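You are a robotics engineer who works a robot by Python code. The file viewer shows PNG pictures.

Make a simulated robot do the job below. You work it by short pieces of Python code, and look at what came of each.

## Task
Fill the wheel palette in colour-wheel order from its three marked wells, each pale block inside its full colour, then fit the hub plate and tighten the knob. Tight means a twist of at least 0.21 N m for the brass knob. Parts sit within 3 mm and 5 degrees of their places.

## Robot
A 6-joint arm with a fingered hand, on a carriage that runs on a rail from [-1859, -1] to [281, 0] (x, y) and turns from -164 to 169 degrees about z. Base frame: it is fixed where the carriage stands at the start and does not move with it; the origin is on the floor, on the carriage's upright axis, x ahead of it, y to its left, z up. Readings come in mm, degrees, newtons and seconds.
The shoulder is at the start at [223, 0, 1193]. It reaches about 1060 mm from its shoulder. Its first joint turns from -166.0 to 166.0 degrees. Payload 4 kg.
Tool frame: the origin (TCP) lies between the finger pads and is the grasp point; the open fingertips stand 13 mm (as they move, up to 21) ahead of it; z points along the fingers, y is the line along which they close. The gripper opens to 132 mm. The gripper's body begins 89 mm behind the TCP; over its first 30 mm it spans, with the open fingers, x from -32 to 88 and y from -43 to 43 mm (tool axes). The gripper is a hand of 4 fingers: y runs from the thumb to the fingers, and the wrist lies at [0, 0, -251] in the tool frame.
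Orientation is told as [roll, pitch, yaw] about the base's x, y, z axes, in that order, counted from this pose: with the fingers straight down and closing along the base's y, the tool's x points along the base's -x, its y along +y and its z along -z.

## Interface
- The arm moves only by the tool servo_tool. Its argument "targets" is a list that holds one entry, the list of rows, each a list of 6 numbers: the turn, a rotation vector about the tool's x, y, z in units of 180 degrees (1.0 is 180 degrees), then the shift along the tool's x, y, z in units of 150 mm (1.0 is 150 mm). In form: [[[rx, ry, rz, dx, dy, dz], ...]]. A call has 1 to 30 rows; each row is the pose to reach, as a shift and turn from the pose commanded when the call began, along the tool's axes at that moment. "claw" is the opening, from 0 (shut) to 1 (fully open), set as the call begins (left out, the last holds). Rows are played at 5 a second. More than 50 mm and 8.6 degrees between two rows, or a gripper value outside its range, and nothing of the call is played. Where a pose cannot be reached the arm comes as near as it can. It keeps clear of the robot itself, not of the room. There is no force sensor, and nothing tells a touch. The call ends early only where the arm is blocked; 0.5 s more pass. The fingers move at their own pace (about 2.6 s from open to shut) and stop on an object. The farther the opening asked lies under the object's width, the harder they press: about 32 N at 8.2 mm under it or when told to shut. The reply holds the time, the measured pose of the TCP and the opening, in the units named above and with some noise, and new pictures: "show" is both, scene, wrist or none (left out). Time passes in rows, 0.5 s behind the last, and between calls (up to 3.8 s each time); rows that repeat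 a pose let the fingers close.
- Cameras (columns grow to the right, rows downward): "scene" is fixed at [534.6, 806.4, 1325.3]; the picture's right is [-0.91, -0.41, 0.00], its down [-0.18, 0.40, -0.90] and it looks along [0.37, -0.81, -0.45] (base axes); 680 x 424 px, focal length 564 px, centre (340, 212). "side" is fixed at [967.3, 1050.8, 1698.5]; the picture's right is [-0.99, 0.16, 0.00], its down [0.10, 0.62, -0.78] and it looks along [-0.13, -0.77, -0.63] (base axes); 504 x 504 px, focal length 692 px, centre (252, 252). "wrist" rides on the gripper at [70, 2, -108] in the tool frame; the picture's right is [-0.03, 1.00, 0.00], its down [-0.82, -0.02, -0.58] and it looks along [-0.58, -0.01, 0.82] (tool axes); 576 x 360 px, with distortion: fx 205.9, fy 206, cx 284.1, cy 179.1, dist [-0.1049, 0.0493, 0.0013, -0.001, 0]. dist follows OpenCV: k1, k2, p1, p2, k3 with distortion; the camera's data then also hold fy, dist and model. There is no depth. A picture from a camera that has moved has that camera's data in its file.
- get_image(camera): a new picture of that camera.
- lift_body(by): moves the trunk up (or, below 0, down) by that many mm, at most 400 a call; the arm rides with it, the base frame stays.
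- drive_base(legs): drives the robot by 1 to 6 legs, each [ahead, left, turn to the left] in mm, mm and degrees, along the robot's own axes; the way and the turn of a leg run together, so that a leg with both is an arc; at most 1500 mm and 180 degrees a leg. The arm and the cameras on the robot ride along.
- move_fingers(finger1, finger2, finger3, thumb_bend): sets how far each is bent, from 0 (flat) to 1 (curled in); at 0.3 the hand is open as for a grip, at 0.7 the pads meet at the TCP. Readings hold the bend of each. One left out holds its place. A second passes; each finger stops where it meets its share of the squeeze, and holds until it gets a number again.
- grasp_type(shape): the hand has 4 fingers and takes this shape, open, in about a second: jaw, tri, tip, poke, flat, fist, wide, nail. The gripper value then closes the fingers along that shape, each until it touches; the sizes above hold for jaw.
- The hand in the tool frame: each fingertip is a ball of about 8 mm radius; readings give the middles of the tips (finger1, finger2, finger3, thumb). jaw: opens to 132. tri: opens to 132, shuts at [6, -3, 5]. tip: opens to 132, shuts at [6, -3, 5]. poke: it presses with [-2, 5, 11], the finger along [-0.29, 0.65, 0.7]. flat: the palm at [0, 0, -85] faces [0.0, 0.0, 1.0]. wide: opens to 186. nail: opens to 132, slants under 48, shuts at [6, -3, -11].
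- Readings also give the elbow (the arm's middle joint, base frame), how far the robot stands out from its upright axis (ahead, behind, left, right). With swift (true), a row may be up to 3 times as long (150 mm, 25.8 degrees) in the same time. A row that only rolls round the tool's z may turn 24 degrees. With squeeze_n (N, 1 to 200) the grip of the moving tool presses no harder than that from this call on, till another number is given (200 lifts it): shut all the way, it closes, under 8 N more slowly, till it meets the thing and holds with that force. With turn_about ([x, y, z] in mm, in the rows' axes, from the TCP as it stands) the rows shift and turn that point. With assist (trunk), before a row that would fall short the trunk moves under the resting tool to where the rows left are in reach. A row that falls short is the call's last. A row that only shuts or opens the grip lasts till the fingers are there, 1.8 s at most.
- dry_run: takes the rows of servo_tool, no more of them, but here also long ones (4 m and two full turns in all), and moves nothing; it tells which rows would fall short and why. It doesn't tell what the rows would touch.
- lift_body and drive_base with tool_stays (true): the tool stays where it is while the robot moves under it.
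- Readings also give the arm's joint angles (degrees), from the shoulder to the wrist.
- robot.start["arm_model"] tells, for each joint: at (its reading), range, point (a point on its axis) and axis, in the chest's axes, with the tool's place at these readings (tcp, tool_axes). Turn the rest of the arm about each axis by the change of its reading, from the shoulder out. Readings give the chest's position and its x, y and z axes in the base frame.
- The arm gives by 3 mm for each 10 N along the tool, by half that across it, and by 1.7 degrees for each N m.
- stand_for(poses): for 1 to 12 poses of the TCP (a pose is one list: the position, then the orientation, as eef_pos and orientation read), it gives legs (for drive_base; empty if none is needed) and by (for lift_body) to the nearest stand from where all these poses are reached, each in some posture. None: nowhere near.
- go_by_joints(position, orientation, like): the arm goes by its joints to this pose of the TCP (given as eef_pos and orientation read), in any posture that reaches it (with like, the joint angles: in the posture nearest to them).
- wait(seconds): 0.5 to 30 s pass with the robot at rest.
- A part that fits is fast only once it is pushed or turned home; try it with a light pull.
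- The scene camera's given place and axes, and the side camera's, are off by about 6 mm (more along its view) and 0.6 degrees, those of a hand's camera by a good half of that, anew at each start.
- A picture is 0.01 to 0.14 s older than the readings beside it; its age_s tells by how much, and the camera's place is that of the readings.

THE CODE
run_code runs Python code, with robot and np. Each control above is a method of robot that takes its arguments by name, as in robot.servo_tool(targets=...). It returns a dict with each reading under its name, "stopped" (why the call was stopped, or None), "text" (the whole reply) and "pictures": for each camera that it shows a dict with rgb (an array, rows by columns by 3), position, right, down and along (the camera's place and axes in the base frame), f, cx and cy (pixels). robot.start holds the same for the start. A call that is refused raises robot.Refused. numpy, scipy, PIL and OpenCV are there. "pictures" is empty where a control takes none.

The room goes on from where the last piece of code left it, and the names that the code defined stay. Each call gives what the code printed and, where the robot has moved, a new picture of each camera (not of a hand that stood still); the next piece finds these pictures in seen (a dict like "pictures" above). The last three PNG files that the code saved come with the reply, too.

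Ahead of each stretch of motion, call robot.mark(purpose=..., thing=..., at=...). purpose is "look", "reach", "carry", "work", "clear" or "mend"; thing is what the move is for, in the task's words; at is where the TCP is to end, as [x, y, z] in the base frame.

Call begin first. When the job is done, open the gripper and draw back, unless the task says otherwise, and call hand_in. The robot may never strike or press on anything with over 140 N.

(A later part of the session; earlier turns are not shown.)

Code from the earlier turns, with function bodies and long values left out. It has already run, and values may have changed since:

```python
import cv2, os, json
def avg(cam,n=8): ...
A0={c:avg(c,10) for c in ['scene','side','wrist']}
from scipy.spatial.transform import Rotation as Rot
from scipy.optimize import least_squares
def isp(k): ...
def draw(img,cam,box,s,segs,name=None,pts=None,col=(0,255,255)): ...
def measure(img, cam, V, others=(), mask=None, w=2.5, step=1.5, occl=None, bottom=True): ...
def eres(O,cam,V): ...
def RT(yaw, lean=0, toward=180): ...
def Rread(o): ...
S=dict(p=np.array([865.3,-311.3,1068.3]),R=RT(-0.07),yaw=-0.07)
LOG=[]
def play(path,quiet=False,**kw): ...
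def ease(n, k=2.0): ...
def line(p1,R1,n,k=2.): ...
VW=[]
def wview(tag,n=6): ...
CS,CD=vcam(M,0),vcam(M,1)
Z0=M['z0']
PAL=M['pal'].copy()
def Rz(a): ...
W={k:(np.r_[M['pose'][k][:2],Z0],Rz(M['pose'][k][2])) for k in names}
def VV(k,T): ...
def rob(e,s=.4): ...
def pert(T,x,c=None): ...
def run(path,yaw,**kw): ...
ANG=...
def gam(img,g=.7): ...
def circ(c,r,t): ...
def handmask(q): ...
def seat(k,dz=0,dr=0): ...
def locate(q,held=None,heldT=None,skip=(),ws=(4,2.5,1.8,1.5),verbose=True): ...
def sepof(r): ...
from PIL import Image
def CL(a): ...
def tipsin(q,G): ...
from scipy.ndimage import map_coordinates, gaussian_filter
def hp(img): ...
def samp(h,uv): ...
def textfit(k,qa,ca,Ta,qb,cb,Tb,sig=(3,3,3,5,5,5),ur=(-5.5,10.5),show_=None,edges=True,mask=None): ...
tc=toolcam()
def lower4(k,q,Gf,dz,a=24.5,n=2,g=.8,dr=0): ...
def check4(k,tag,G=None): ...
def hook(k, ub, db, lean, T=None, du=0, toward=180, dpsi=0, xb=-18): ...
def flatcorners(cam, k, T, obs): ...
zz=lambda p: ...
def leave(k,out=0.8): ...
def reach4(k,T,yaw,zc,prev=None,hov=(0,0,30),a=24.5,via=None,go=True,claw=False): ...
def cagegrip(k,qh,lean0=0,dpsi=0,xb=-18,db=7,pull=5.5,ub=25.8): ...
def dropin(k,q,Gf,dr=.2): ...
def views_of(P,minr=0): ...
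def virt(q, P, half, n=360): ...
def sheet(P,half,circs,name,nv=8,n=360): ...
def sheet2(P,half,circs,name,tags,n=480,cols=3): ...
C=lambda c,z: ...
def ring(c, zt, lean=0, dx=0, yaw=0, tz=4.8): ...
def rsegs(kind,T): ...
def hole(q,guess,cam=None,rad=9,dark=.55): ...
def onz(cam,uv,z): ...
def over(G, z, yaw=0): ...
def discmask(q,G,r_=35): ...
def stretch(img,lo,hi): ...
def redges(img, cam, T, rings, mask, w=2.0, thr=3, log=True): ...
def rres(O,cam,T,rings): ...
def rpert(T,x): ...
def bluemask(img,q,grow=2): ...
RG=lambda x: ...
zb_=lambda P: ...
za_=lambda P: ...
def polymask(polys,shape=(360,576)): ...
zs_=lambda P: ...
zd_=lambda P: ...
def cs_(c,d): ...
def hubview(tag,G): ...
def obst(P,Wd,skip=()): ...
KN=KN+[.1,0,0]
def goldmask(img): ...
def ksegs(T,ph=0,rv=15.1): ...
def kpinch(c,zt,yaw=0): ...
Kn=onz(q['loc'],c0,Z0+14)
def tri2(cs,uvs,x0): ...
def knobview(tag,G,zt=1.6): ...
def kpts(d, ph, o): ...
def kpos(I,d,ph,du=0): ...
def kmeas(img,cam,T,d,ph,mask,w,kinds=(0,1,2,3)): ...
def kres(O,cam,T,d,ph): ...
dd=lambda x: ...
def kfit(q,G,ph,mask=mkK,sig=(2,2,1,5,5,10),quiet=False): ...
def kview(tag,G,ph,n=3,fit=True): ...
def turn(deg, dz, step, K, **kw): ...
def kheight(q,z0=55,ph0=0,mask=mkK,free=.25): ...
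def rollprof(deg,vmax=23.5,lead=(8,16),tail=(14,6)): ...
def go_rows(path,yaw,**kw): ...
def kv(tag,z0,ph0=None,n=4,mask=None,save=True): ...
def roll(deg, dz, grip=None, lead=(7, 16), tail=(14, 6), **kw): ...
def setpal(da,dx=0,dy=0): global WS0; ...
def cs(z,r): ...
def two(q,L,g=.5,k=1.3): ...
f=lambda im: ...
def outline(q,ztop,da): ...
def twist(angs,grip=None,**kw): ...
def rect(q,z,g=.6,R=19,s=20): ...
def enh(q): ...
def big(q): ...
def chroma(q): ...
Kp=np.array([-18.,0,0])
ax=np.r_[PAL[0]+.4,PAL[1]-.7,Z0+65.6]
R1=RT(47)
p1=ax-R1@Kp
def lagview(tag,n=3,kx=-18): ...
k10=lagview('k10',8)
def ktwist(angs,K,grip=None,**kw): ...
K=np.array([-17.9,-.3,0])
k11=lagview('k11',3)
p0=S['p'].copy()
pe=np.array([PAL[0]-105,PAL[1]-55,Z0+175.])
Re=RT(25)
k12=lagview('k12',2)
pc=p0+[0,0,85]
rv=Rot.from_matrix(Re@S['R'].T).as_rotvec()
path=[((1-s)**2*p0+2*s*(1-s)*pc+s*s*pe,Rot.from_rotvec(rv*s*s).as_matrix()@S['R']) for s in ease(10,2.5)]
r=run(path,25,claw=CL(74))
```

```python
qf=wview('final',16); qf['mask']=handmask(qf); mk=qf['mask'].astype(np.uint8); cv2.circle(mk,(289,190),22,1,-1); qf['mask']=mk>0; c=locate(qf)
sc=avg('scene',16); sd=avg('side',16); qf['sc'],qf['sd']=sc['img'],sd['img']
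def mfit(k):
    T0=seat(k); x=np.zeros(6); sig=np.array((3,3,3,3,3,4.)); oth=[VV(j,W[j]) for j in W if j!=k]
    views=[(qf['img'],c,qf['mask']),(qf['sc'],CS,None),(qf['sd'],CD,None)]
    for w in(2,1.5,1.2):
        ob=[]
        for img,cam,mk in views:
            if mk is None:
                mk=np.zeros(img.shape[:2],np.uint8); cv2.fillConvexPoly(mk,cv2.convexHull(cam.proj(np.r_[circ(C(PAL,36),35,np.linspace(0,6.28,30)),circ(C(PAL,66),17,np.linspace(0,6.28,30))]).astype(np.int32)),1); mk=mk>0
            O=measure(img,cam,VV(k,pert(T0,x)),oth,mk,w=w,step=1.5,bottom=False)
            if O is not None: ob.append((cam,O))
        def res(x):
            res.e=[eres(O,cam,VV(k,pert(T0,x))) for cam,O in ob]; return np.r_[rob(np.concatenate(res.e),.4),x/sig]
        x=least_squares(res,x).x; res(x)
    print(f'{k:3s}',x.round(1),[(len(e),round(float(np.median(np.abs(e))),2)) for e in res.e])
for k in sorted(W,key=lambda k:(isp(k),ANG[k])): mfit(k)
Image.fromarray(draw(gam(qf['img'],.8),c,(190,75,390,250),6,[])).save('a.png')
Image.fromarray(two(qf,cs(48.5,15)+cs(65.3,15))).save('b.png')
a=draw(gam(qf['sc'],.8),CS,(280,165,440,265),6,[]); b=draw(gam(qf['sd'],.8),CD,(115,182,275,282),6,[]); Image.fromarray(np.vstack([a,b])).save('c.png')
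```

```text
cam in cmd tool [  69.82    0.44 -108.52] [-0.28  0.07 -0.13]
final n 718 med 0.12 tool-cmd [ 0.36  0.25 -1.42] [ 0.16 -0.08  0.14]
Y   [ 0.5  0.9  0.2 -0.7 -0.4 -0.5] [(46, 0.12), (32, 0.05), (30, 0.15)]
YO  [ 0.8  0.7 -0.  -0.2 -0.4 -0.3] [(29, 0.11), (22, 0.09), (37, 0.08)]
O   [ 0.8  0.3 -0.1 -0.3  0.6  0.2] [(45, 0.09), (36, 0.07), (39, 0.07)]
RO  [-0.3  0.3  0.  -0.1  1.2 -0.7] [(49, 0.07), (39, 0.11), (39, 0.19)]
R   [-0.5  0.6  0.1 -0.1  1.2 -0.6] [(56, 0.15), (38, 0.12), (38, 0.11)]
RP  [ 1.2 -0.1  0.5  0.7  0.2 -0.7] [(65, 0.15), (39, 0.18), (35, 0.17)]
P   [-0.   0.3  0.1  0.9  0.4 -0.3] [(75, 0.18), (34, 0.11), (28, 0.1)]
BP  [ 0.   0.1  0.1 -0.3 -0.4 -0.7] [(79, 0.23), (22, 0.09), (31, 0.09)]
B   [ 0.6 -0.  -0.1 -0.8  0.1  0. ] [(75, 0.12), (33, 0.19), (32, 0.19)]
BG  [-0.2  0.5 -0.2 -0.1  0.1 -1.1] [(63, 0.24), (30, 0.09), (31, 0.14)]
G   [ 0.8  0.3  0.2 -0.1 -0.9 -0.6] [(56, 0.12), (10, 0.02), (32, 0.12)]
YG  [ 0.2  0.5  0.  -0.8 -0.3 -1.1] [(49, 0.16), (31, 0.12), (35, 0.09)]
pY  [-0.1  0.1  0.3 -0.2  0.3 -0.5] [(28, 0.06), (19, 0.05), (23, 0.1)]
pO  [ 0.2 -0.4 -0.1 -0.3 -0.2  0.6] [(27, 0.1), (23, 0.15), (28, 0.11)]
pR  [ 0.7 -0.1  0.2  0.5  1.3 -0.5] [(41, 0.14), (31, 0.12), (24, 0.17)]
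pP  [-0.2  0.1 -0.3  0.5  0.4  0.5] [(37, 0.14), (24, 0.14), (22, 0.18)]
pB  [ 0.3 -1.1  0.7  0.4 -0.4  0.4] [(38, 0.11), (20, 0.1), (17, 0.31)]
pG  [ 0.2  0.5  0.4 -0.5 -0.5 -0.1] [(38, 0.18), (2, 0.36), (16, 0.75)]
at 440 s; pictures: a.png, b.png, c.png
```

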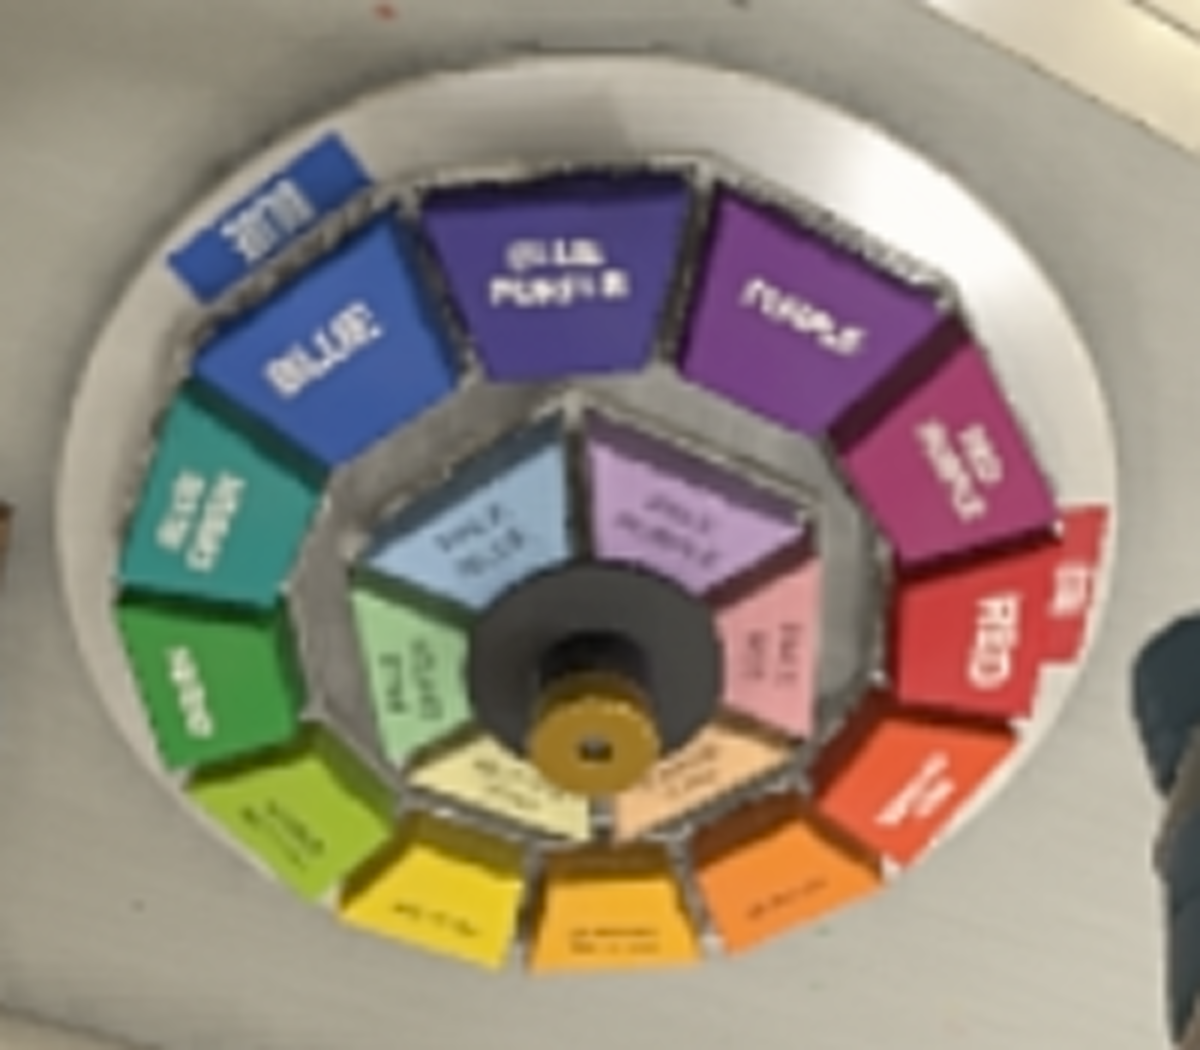

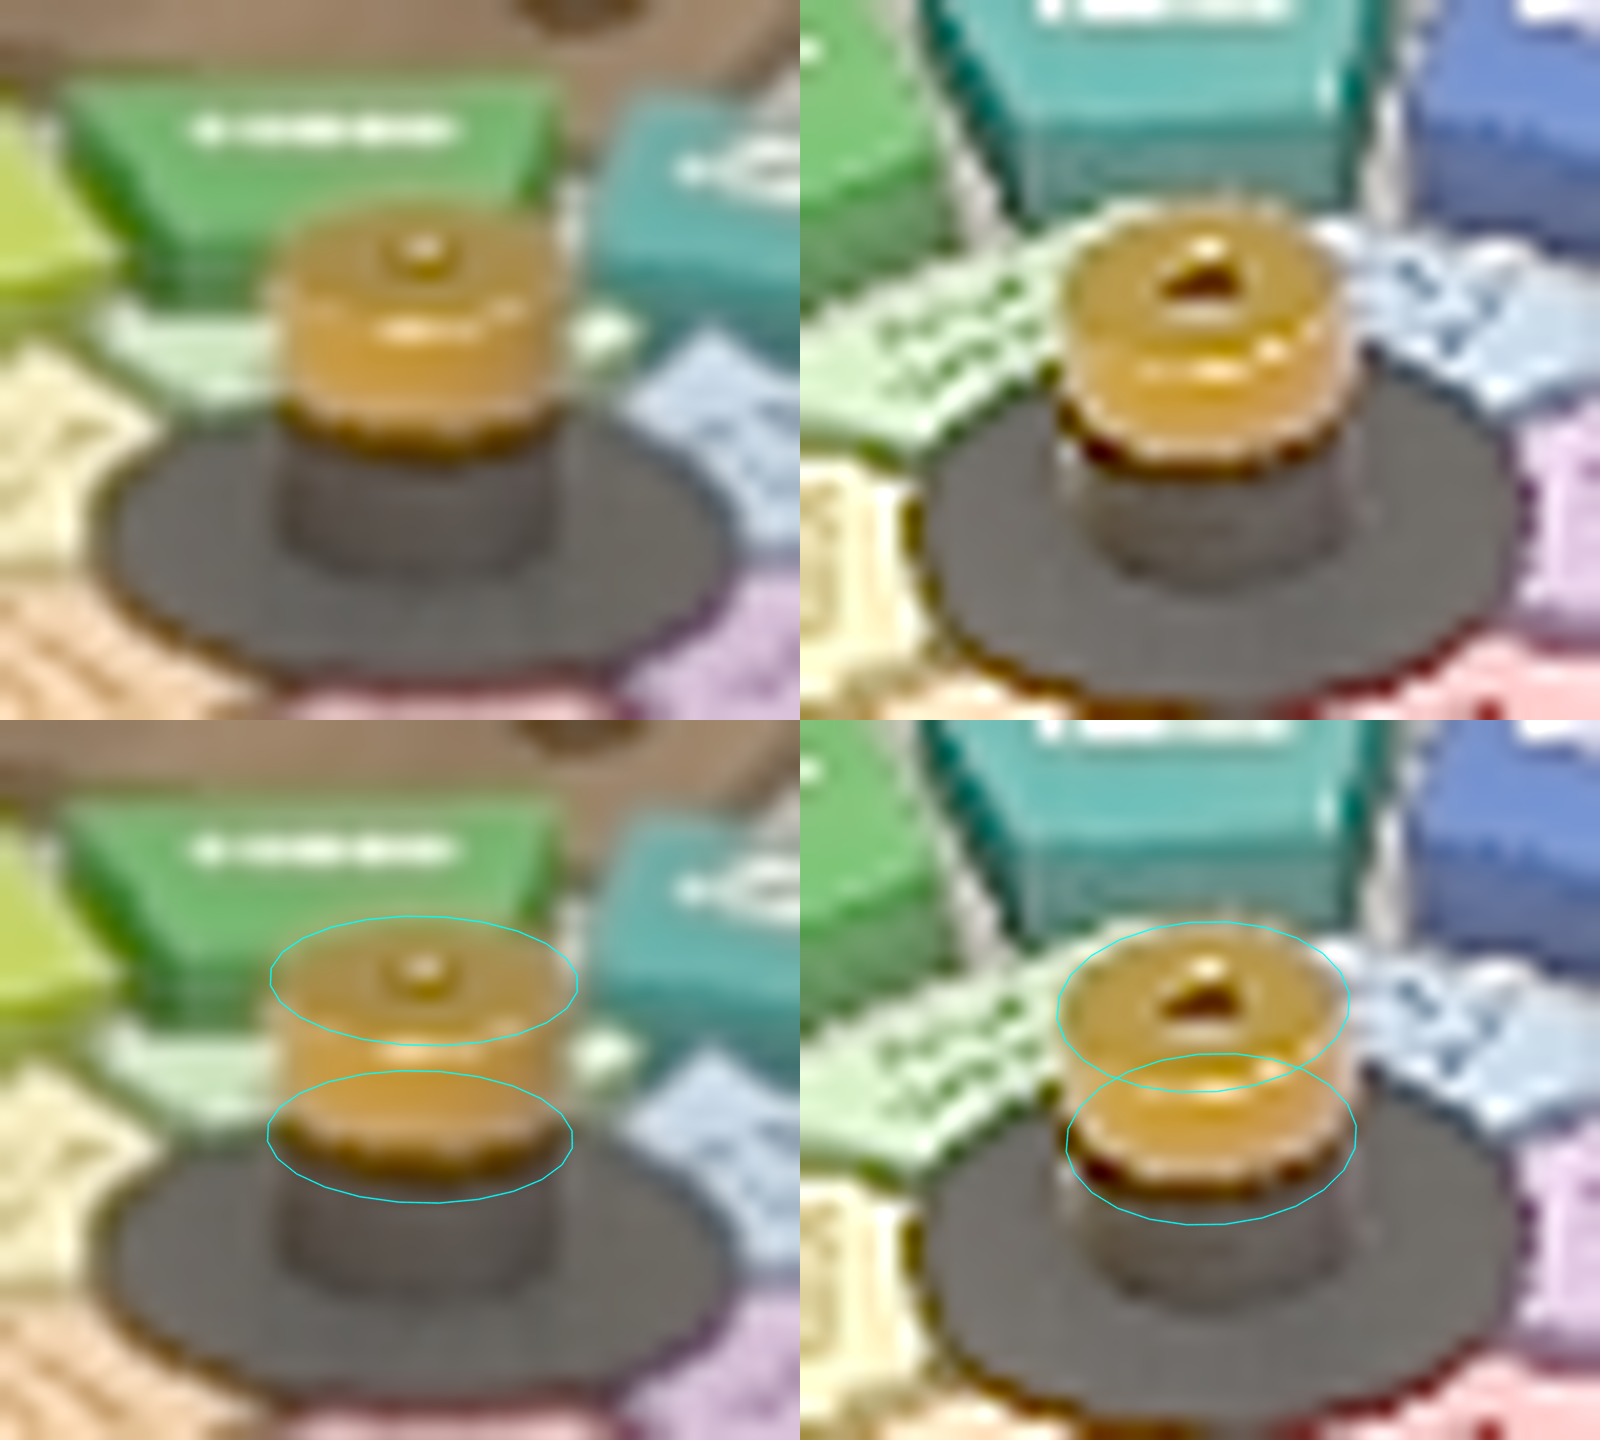

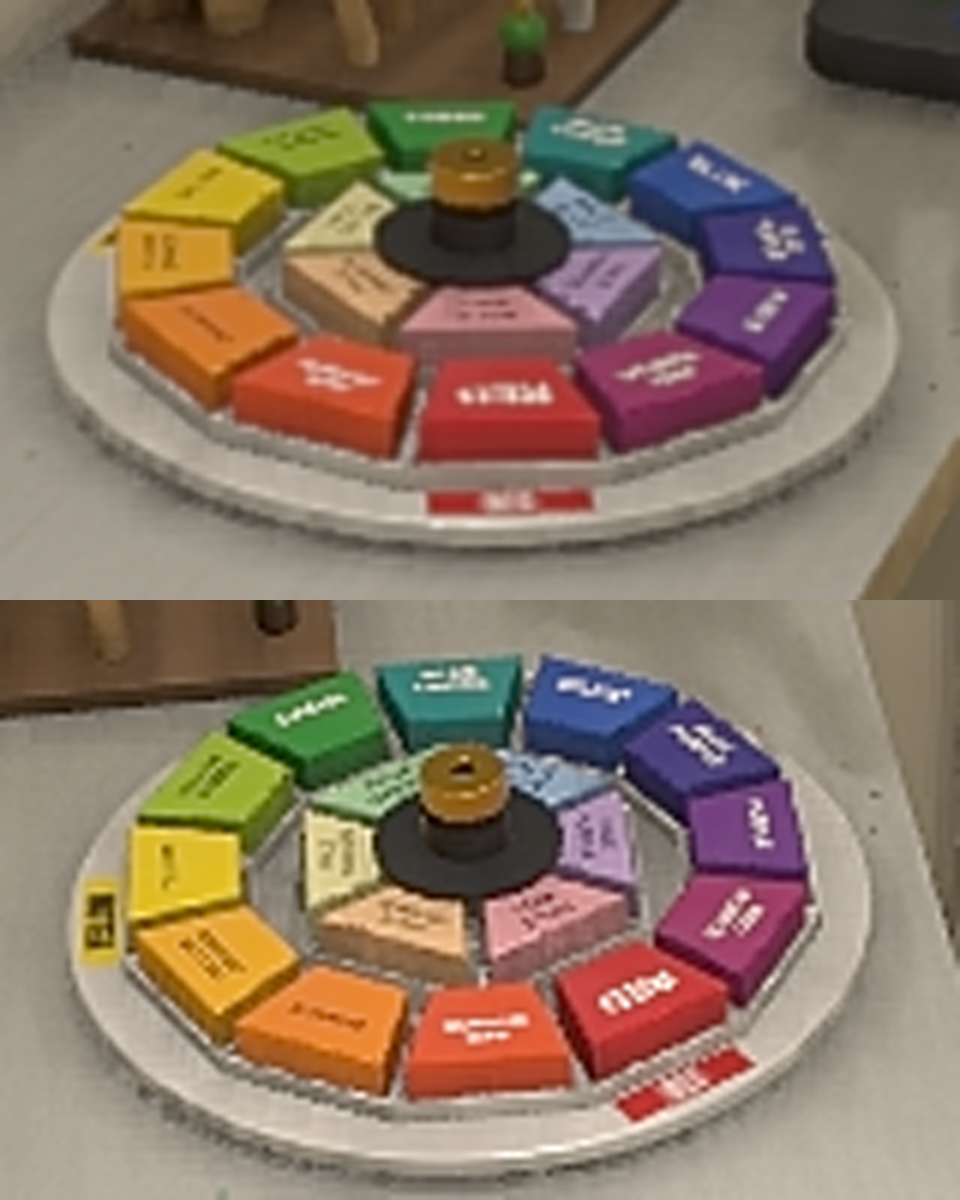

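```python
def outline2(q,cxy,ztop,usemask=True):
    c=q['loc']; th=np.radians(np.arange(0,360,3.)); rs=np.arange(13,17.3,.1); out=[]; f=q['img'].astype(np.float32)
    for t in th:
        P=np.c_[cxy[0]+rs*np.cos(t),cxy[1]+rs*np.sin(t),np.full(len(rs),Z0+ztop)]; uv=c.proj(P).astype(np.float32)
        pr=np.stack([cv2.remap(f[...,k],uv[None,:,0],uv[None,:,1],cv2.INTER_CUBIC)[0] for k in range(3)],1)
        g=np.linalg.norm(gaussian_filter(np.gradient(pr,axis=0),(2,0)),axis=1); j=g[3:-3].argmax()+3
        out.append((t,rs[j]+.05*(g[j-1]-g[j+1])/(g[j-1]-2*g[j]+g[j+1]-1e-9),g[j]))
    o=np.array(out); ok=(o[:,2]>1.0)&(np.abs(o[:,1]-15)<1.5); t,r_=o[ok,0],o[ok,1]
    A=np.c_[np.ones(len(t)),np.cos(t),np.sin(t),np.cos(12*t),np.sin(12*t)]
    x=least_squares(lambda x:A@x-r_,np.r_[15,np.zeros(4)],loss='soft_l1',f_scale=.1).x
    return x,ok.sum()
T={q['tag']:q for q in VW if 'tag' in q}
for t,cxy,z in[('knobhover',KN,14),('knobslid',KN,14),('knobhover2',Kn,14),('k6a2',PAL,65.3),('k9',PAL,65.3),('k10',PAL,65.3),('k12',PAL,65.3),('final',PAL,65.3)]:
    x,n=outline2(T[t],cxy,z); x2,n=outline2(T[t],np.array(cxy[:2])+x[1:3],z); print(t,'r',x2[0].round(2),'off',(x[1:3]+x2[1:3]).round(2),n,'cam height',(T[t]['loc'].pos[2]-Z0-z).round())
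a=np.hstack([draw(A0['scene']['rgb'],CS,(280,0,520,190),3,[]),draw(sc['rgb'],CS,(280,0,520,190),3,[])]); b=np.hstack([draw(A0['side']['rgb'],CD,(50,0,290,210),3,[]),draw(sd['rgb'],CD,(50,0,290,210),3,[])])
Image.fromarray(np.vstack([a,b])).save('a.png')
```

```text
knobhover r 14.93 off [0.06 0.17] 111 cam height 126.0
knobslid r 14.83 off [1.28 0.32] 25 cam height 107.0
knobhover2 r 14.87 off [ 0.17 -0.06] 120 cam height 127.0
k6a2 r 14.91 off [-0.11  0.52] 101 cam height 106.0
k9 r 14.83 off [-0.25  0.23] 113 cam height 106.0
k10 r 14.8 off [-0.4   0.34] 112 cam height 106.0
k12 r 14.84 off [-0.1   0.14] 112 cam height 107.0
final r 14.89 off [-0.86 -0.15] 113 cam height 215.0
at 440 s; pictures: a.png
```

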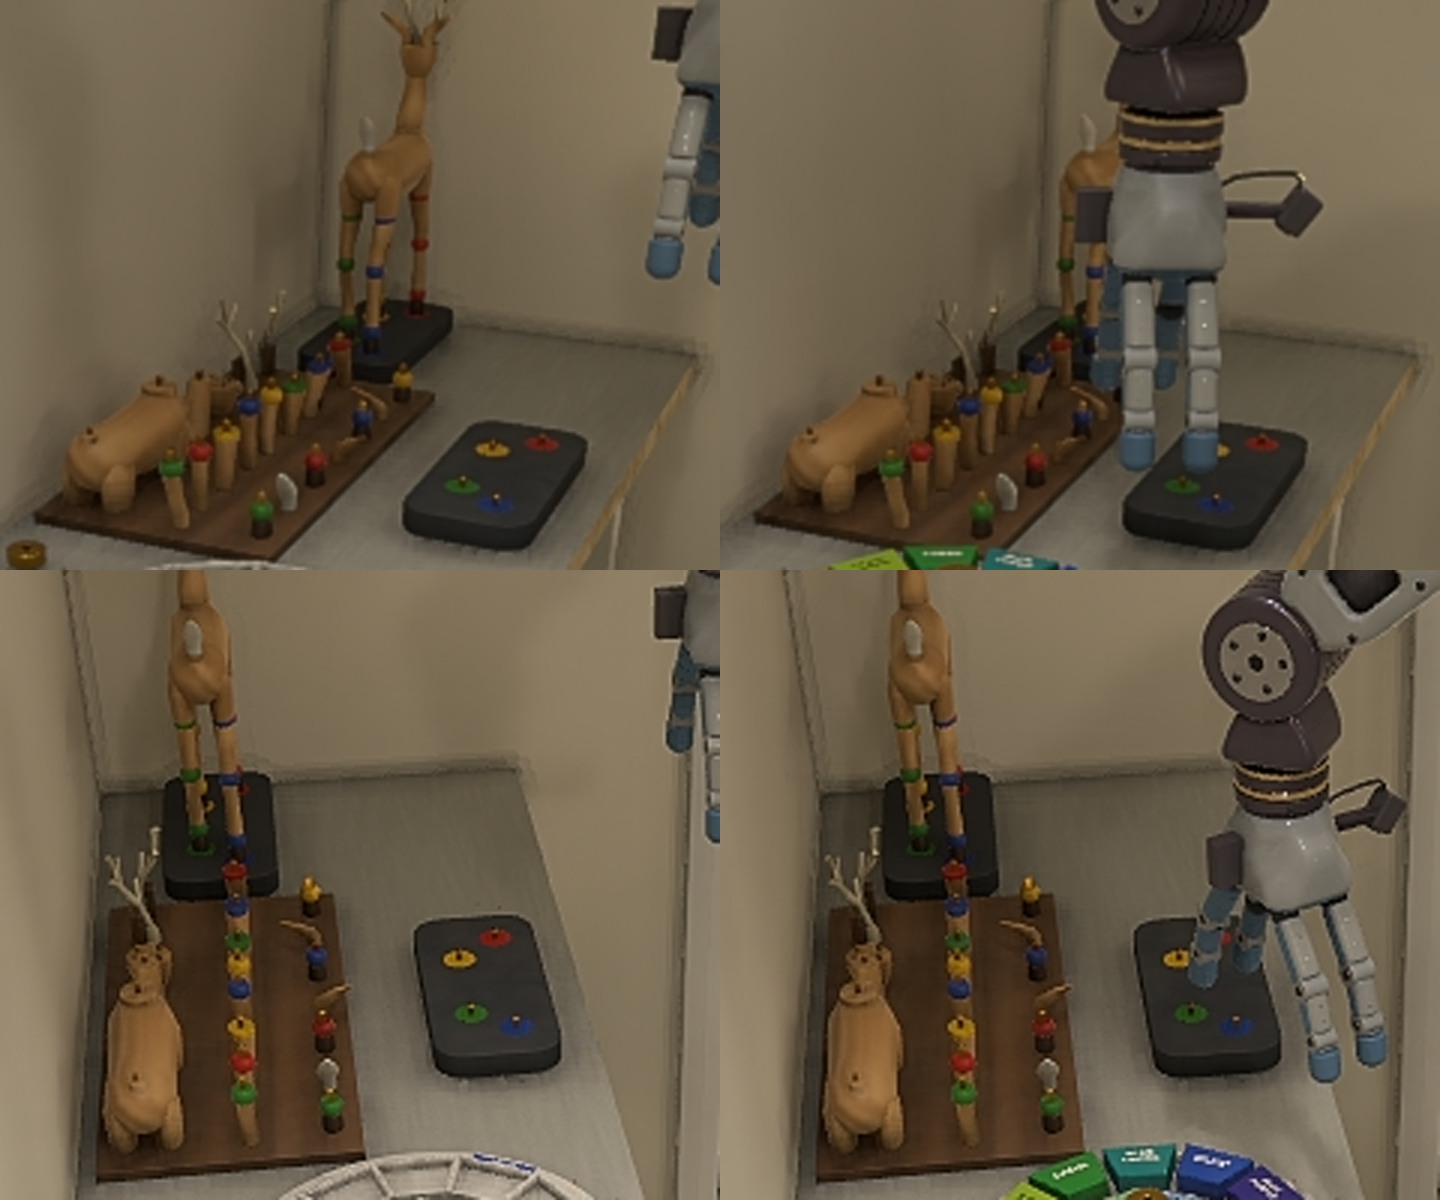

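Request:
hand_in()

```text
Handed in.
```

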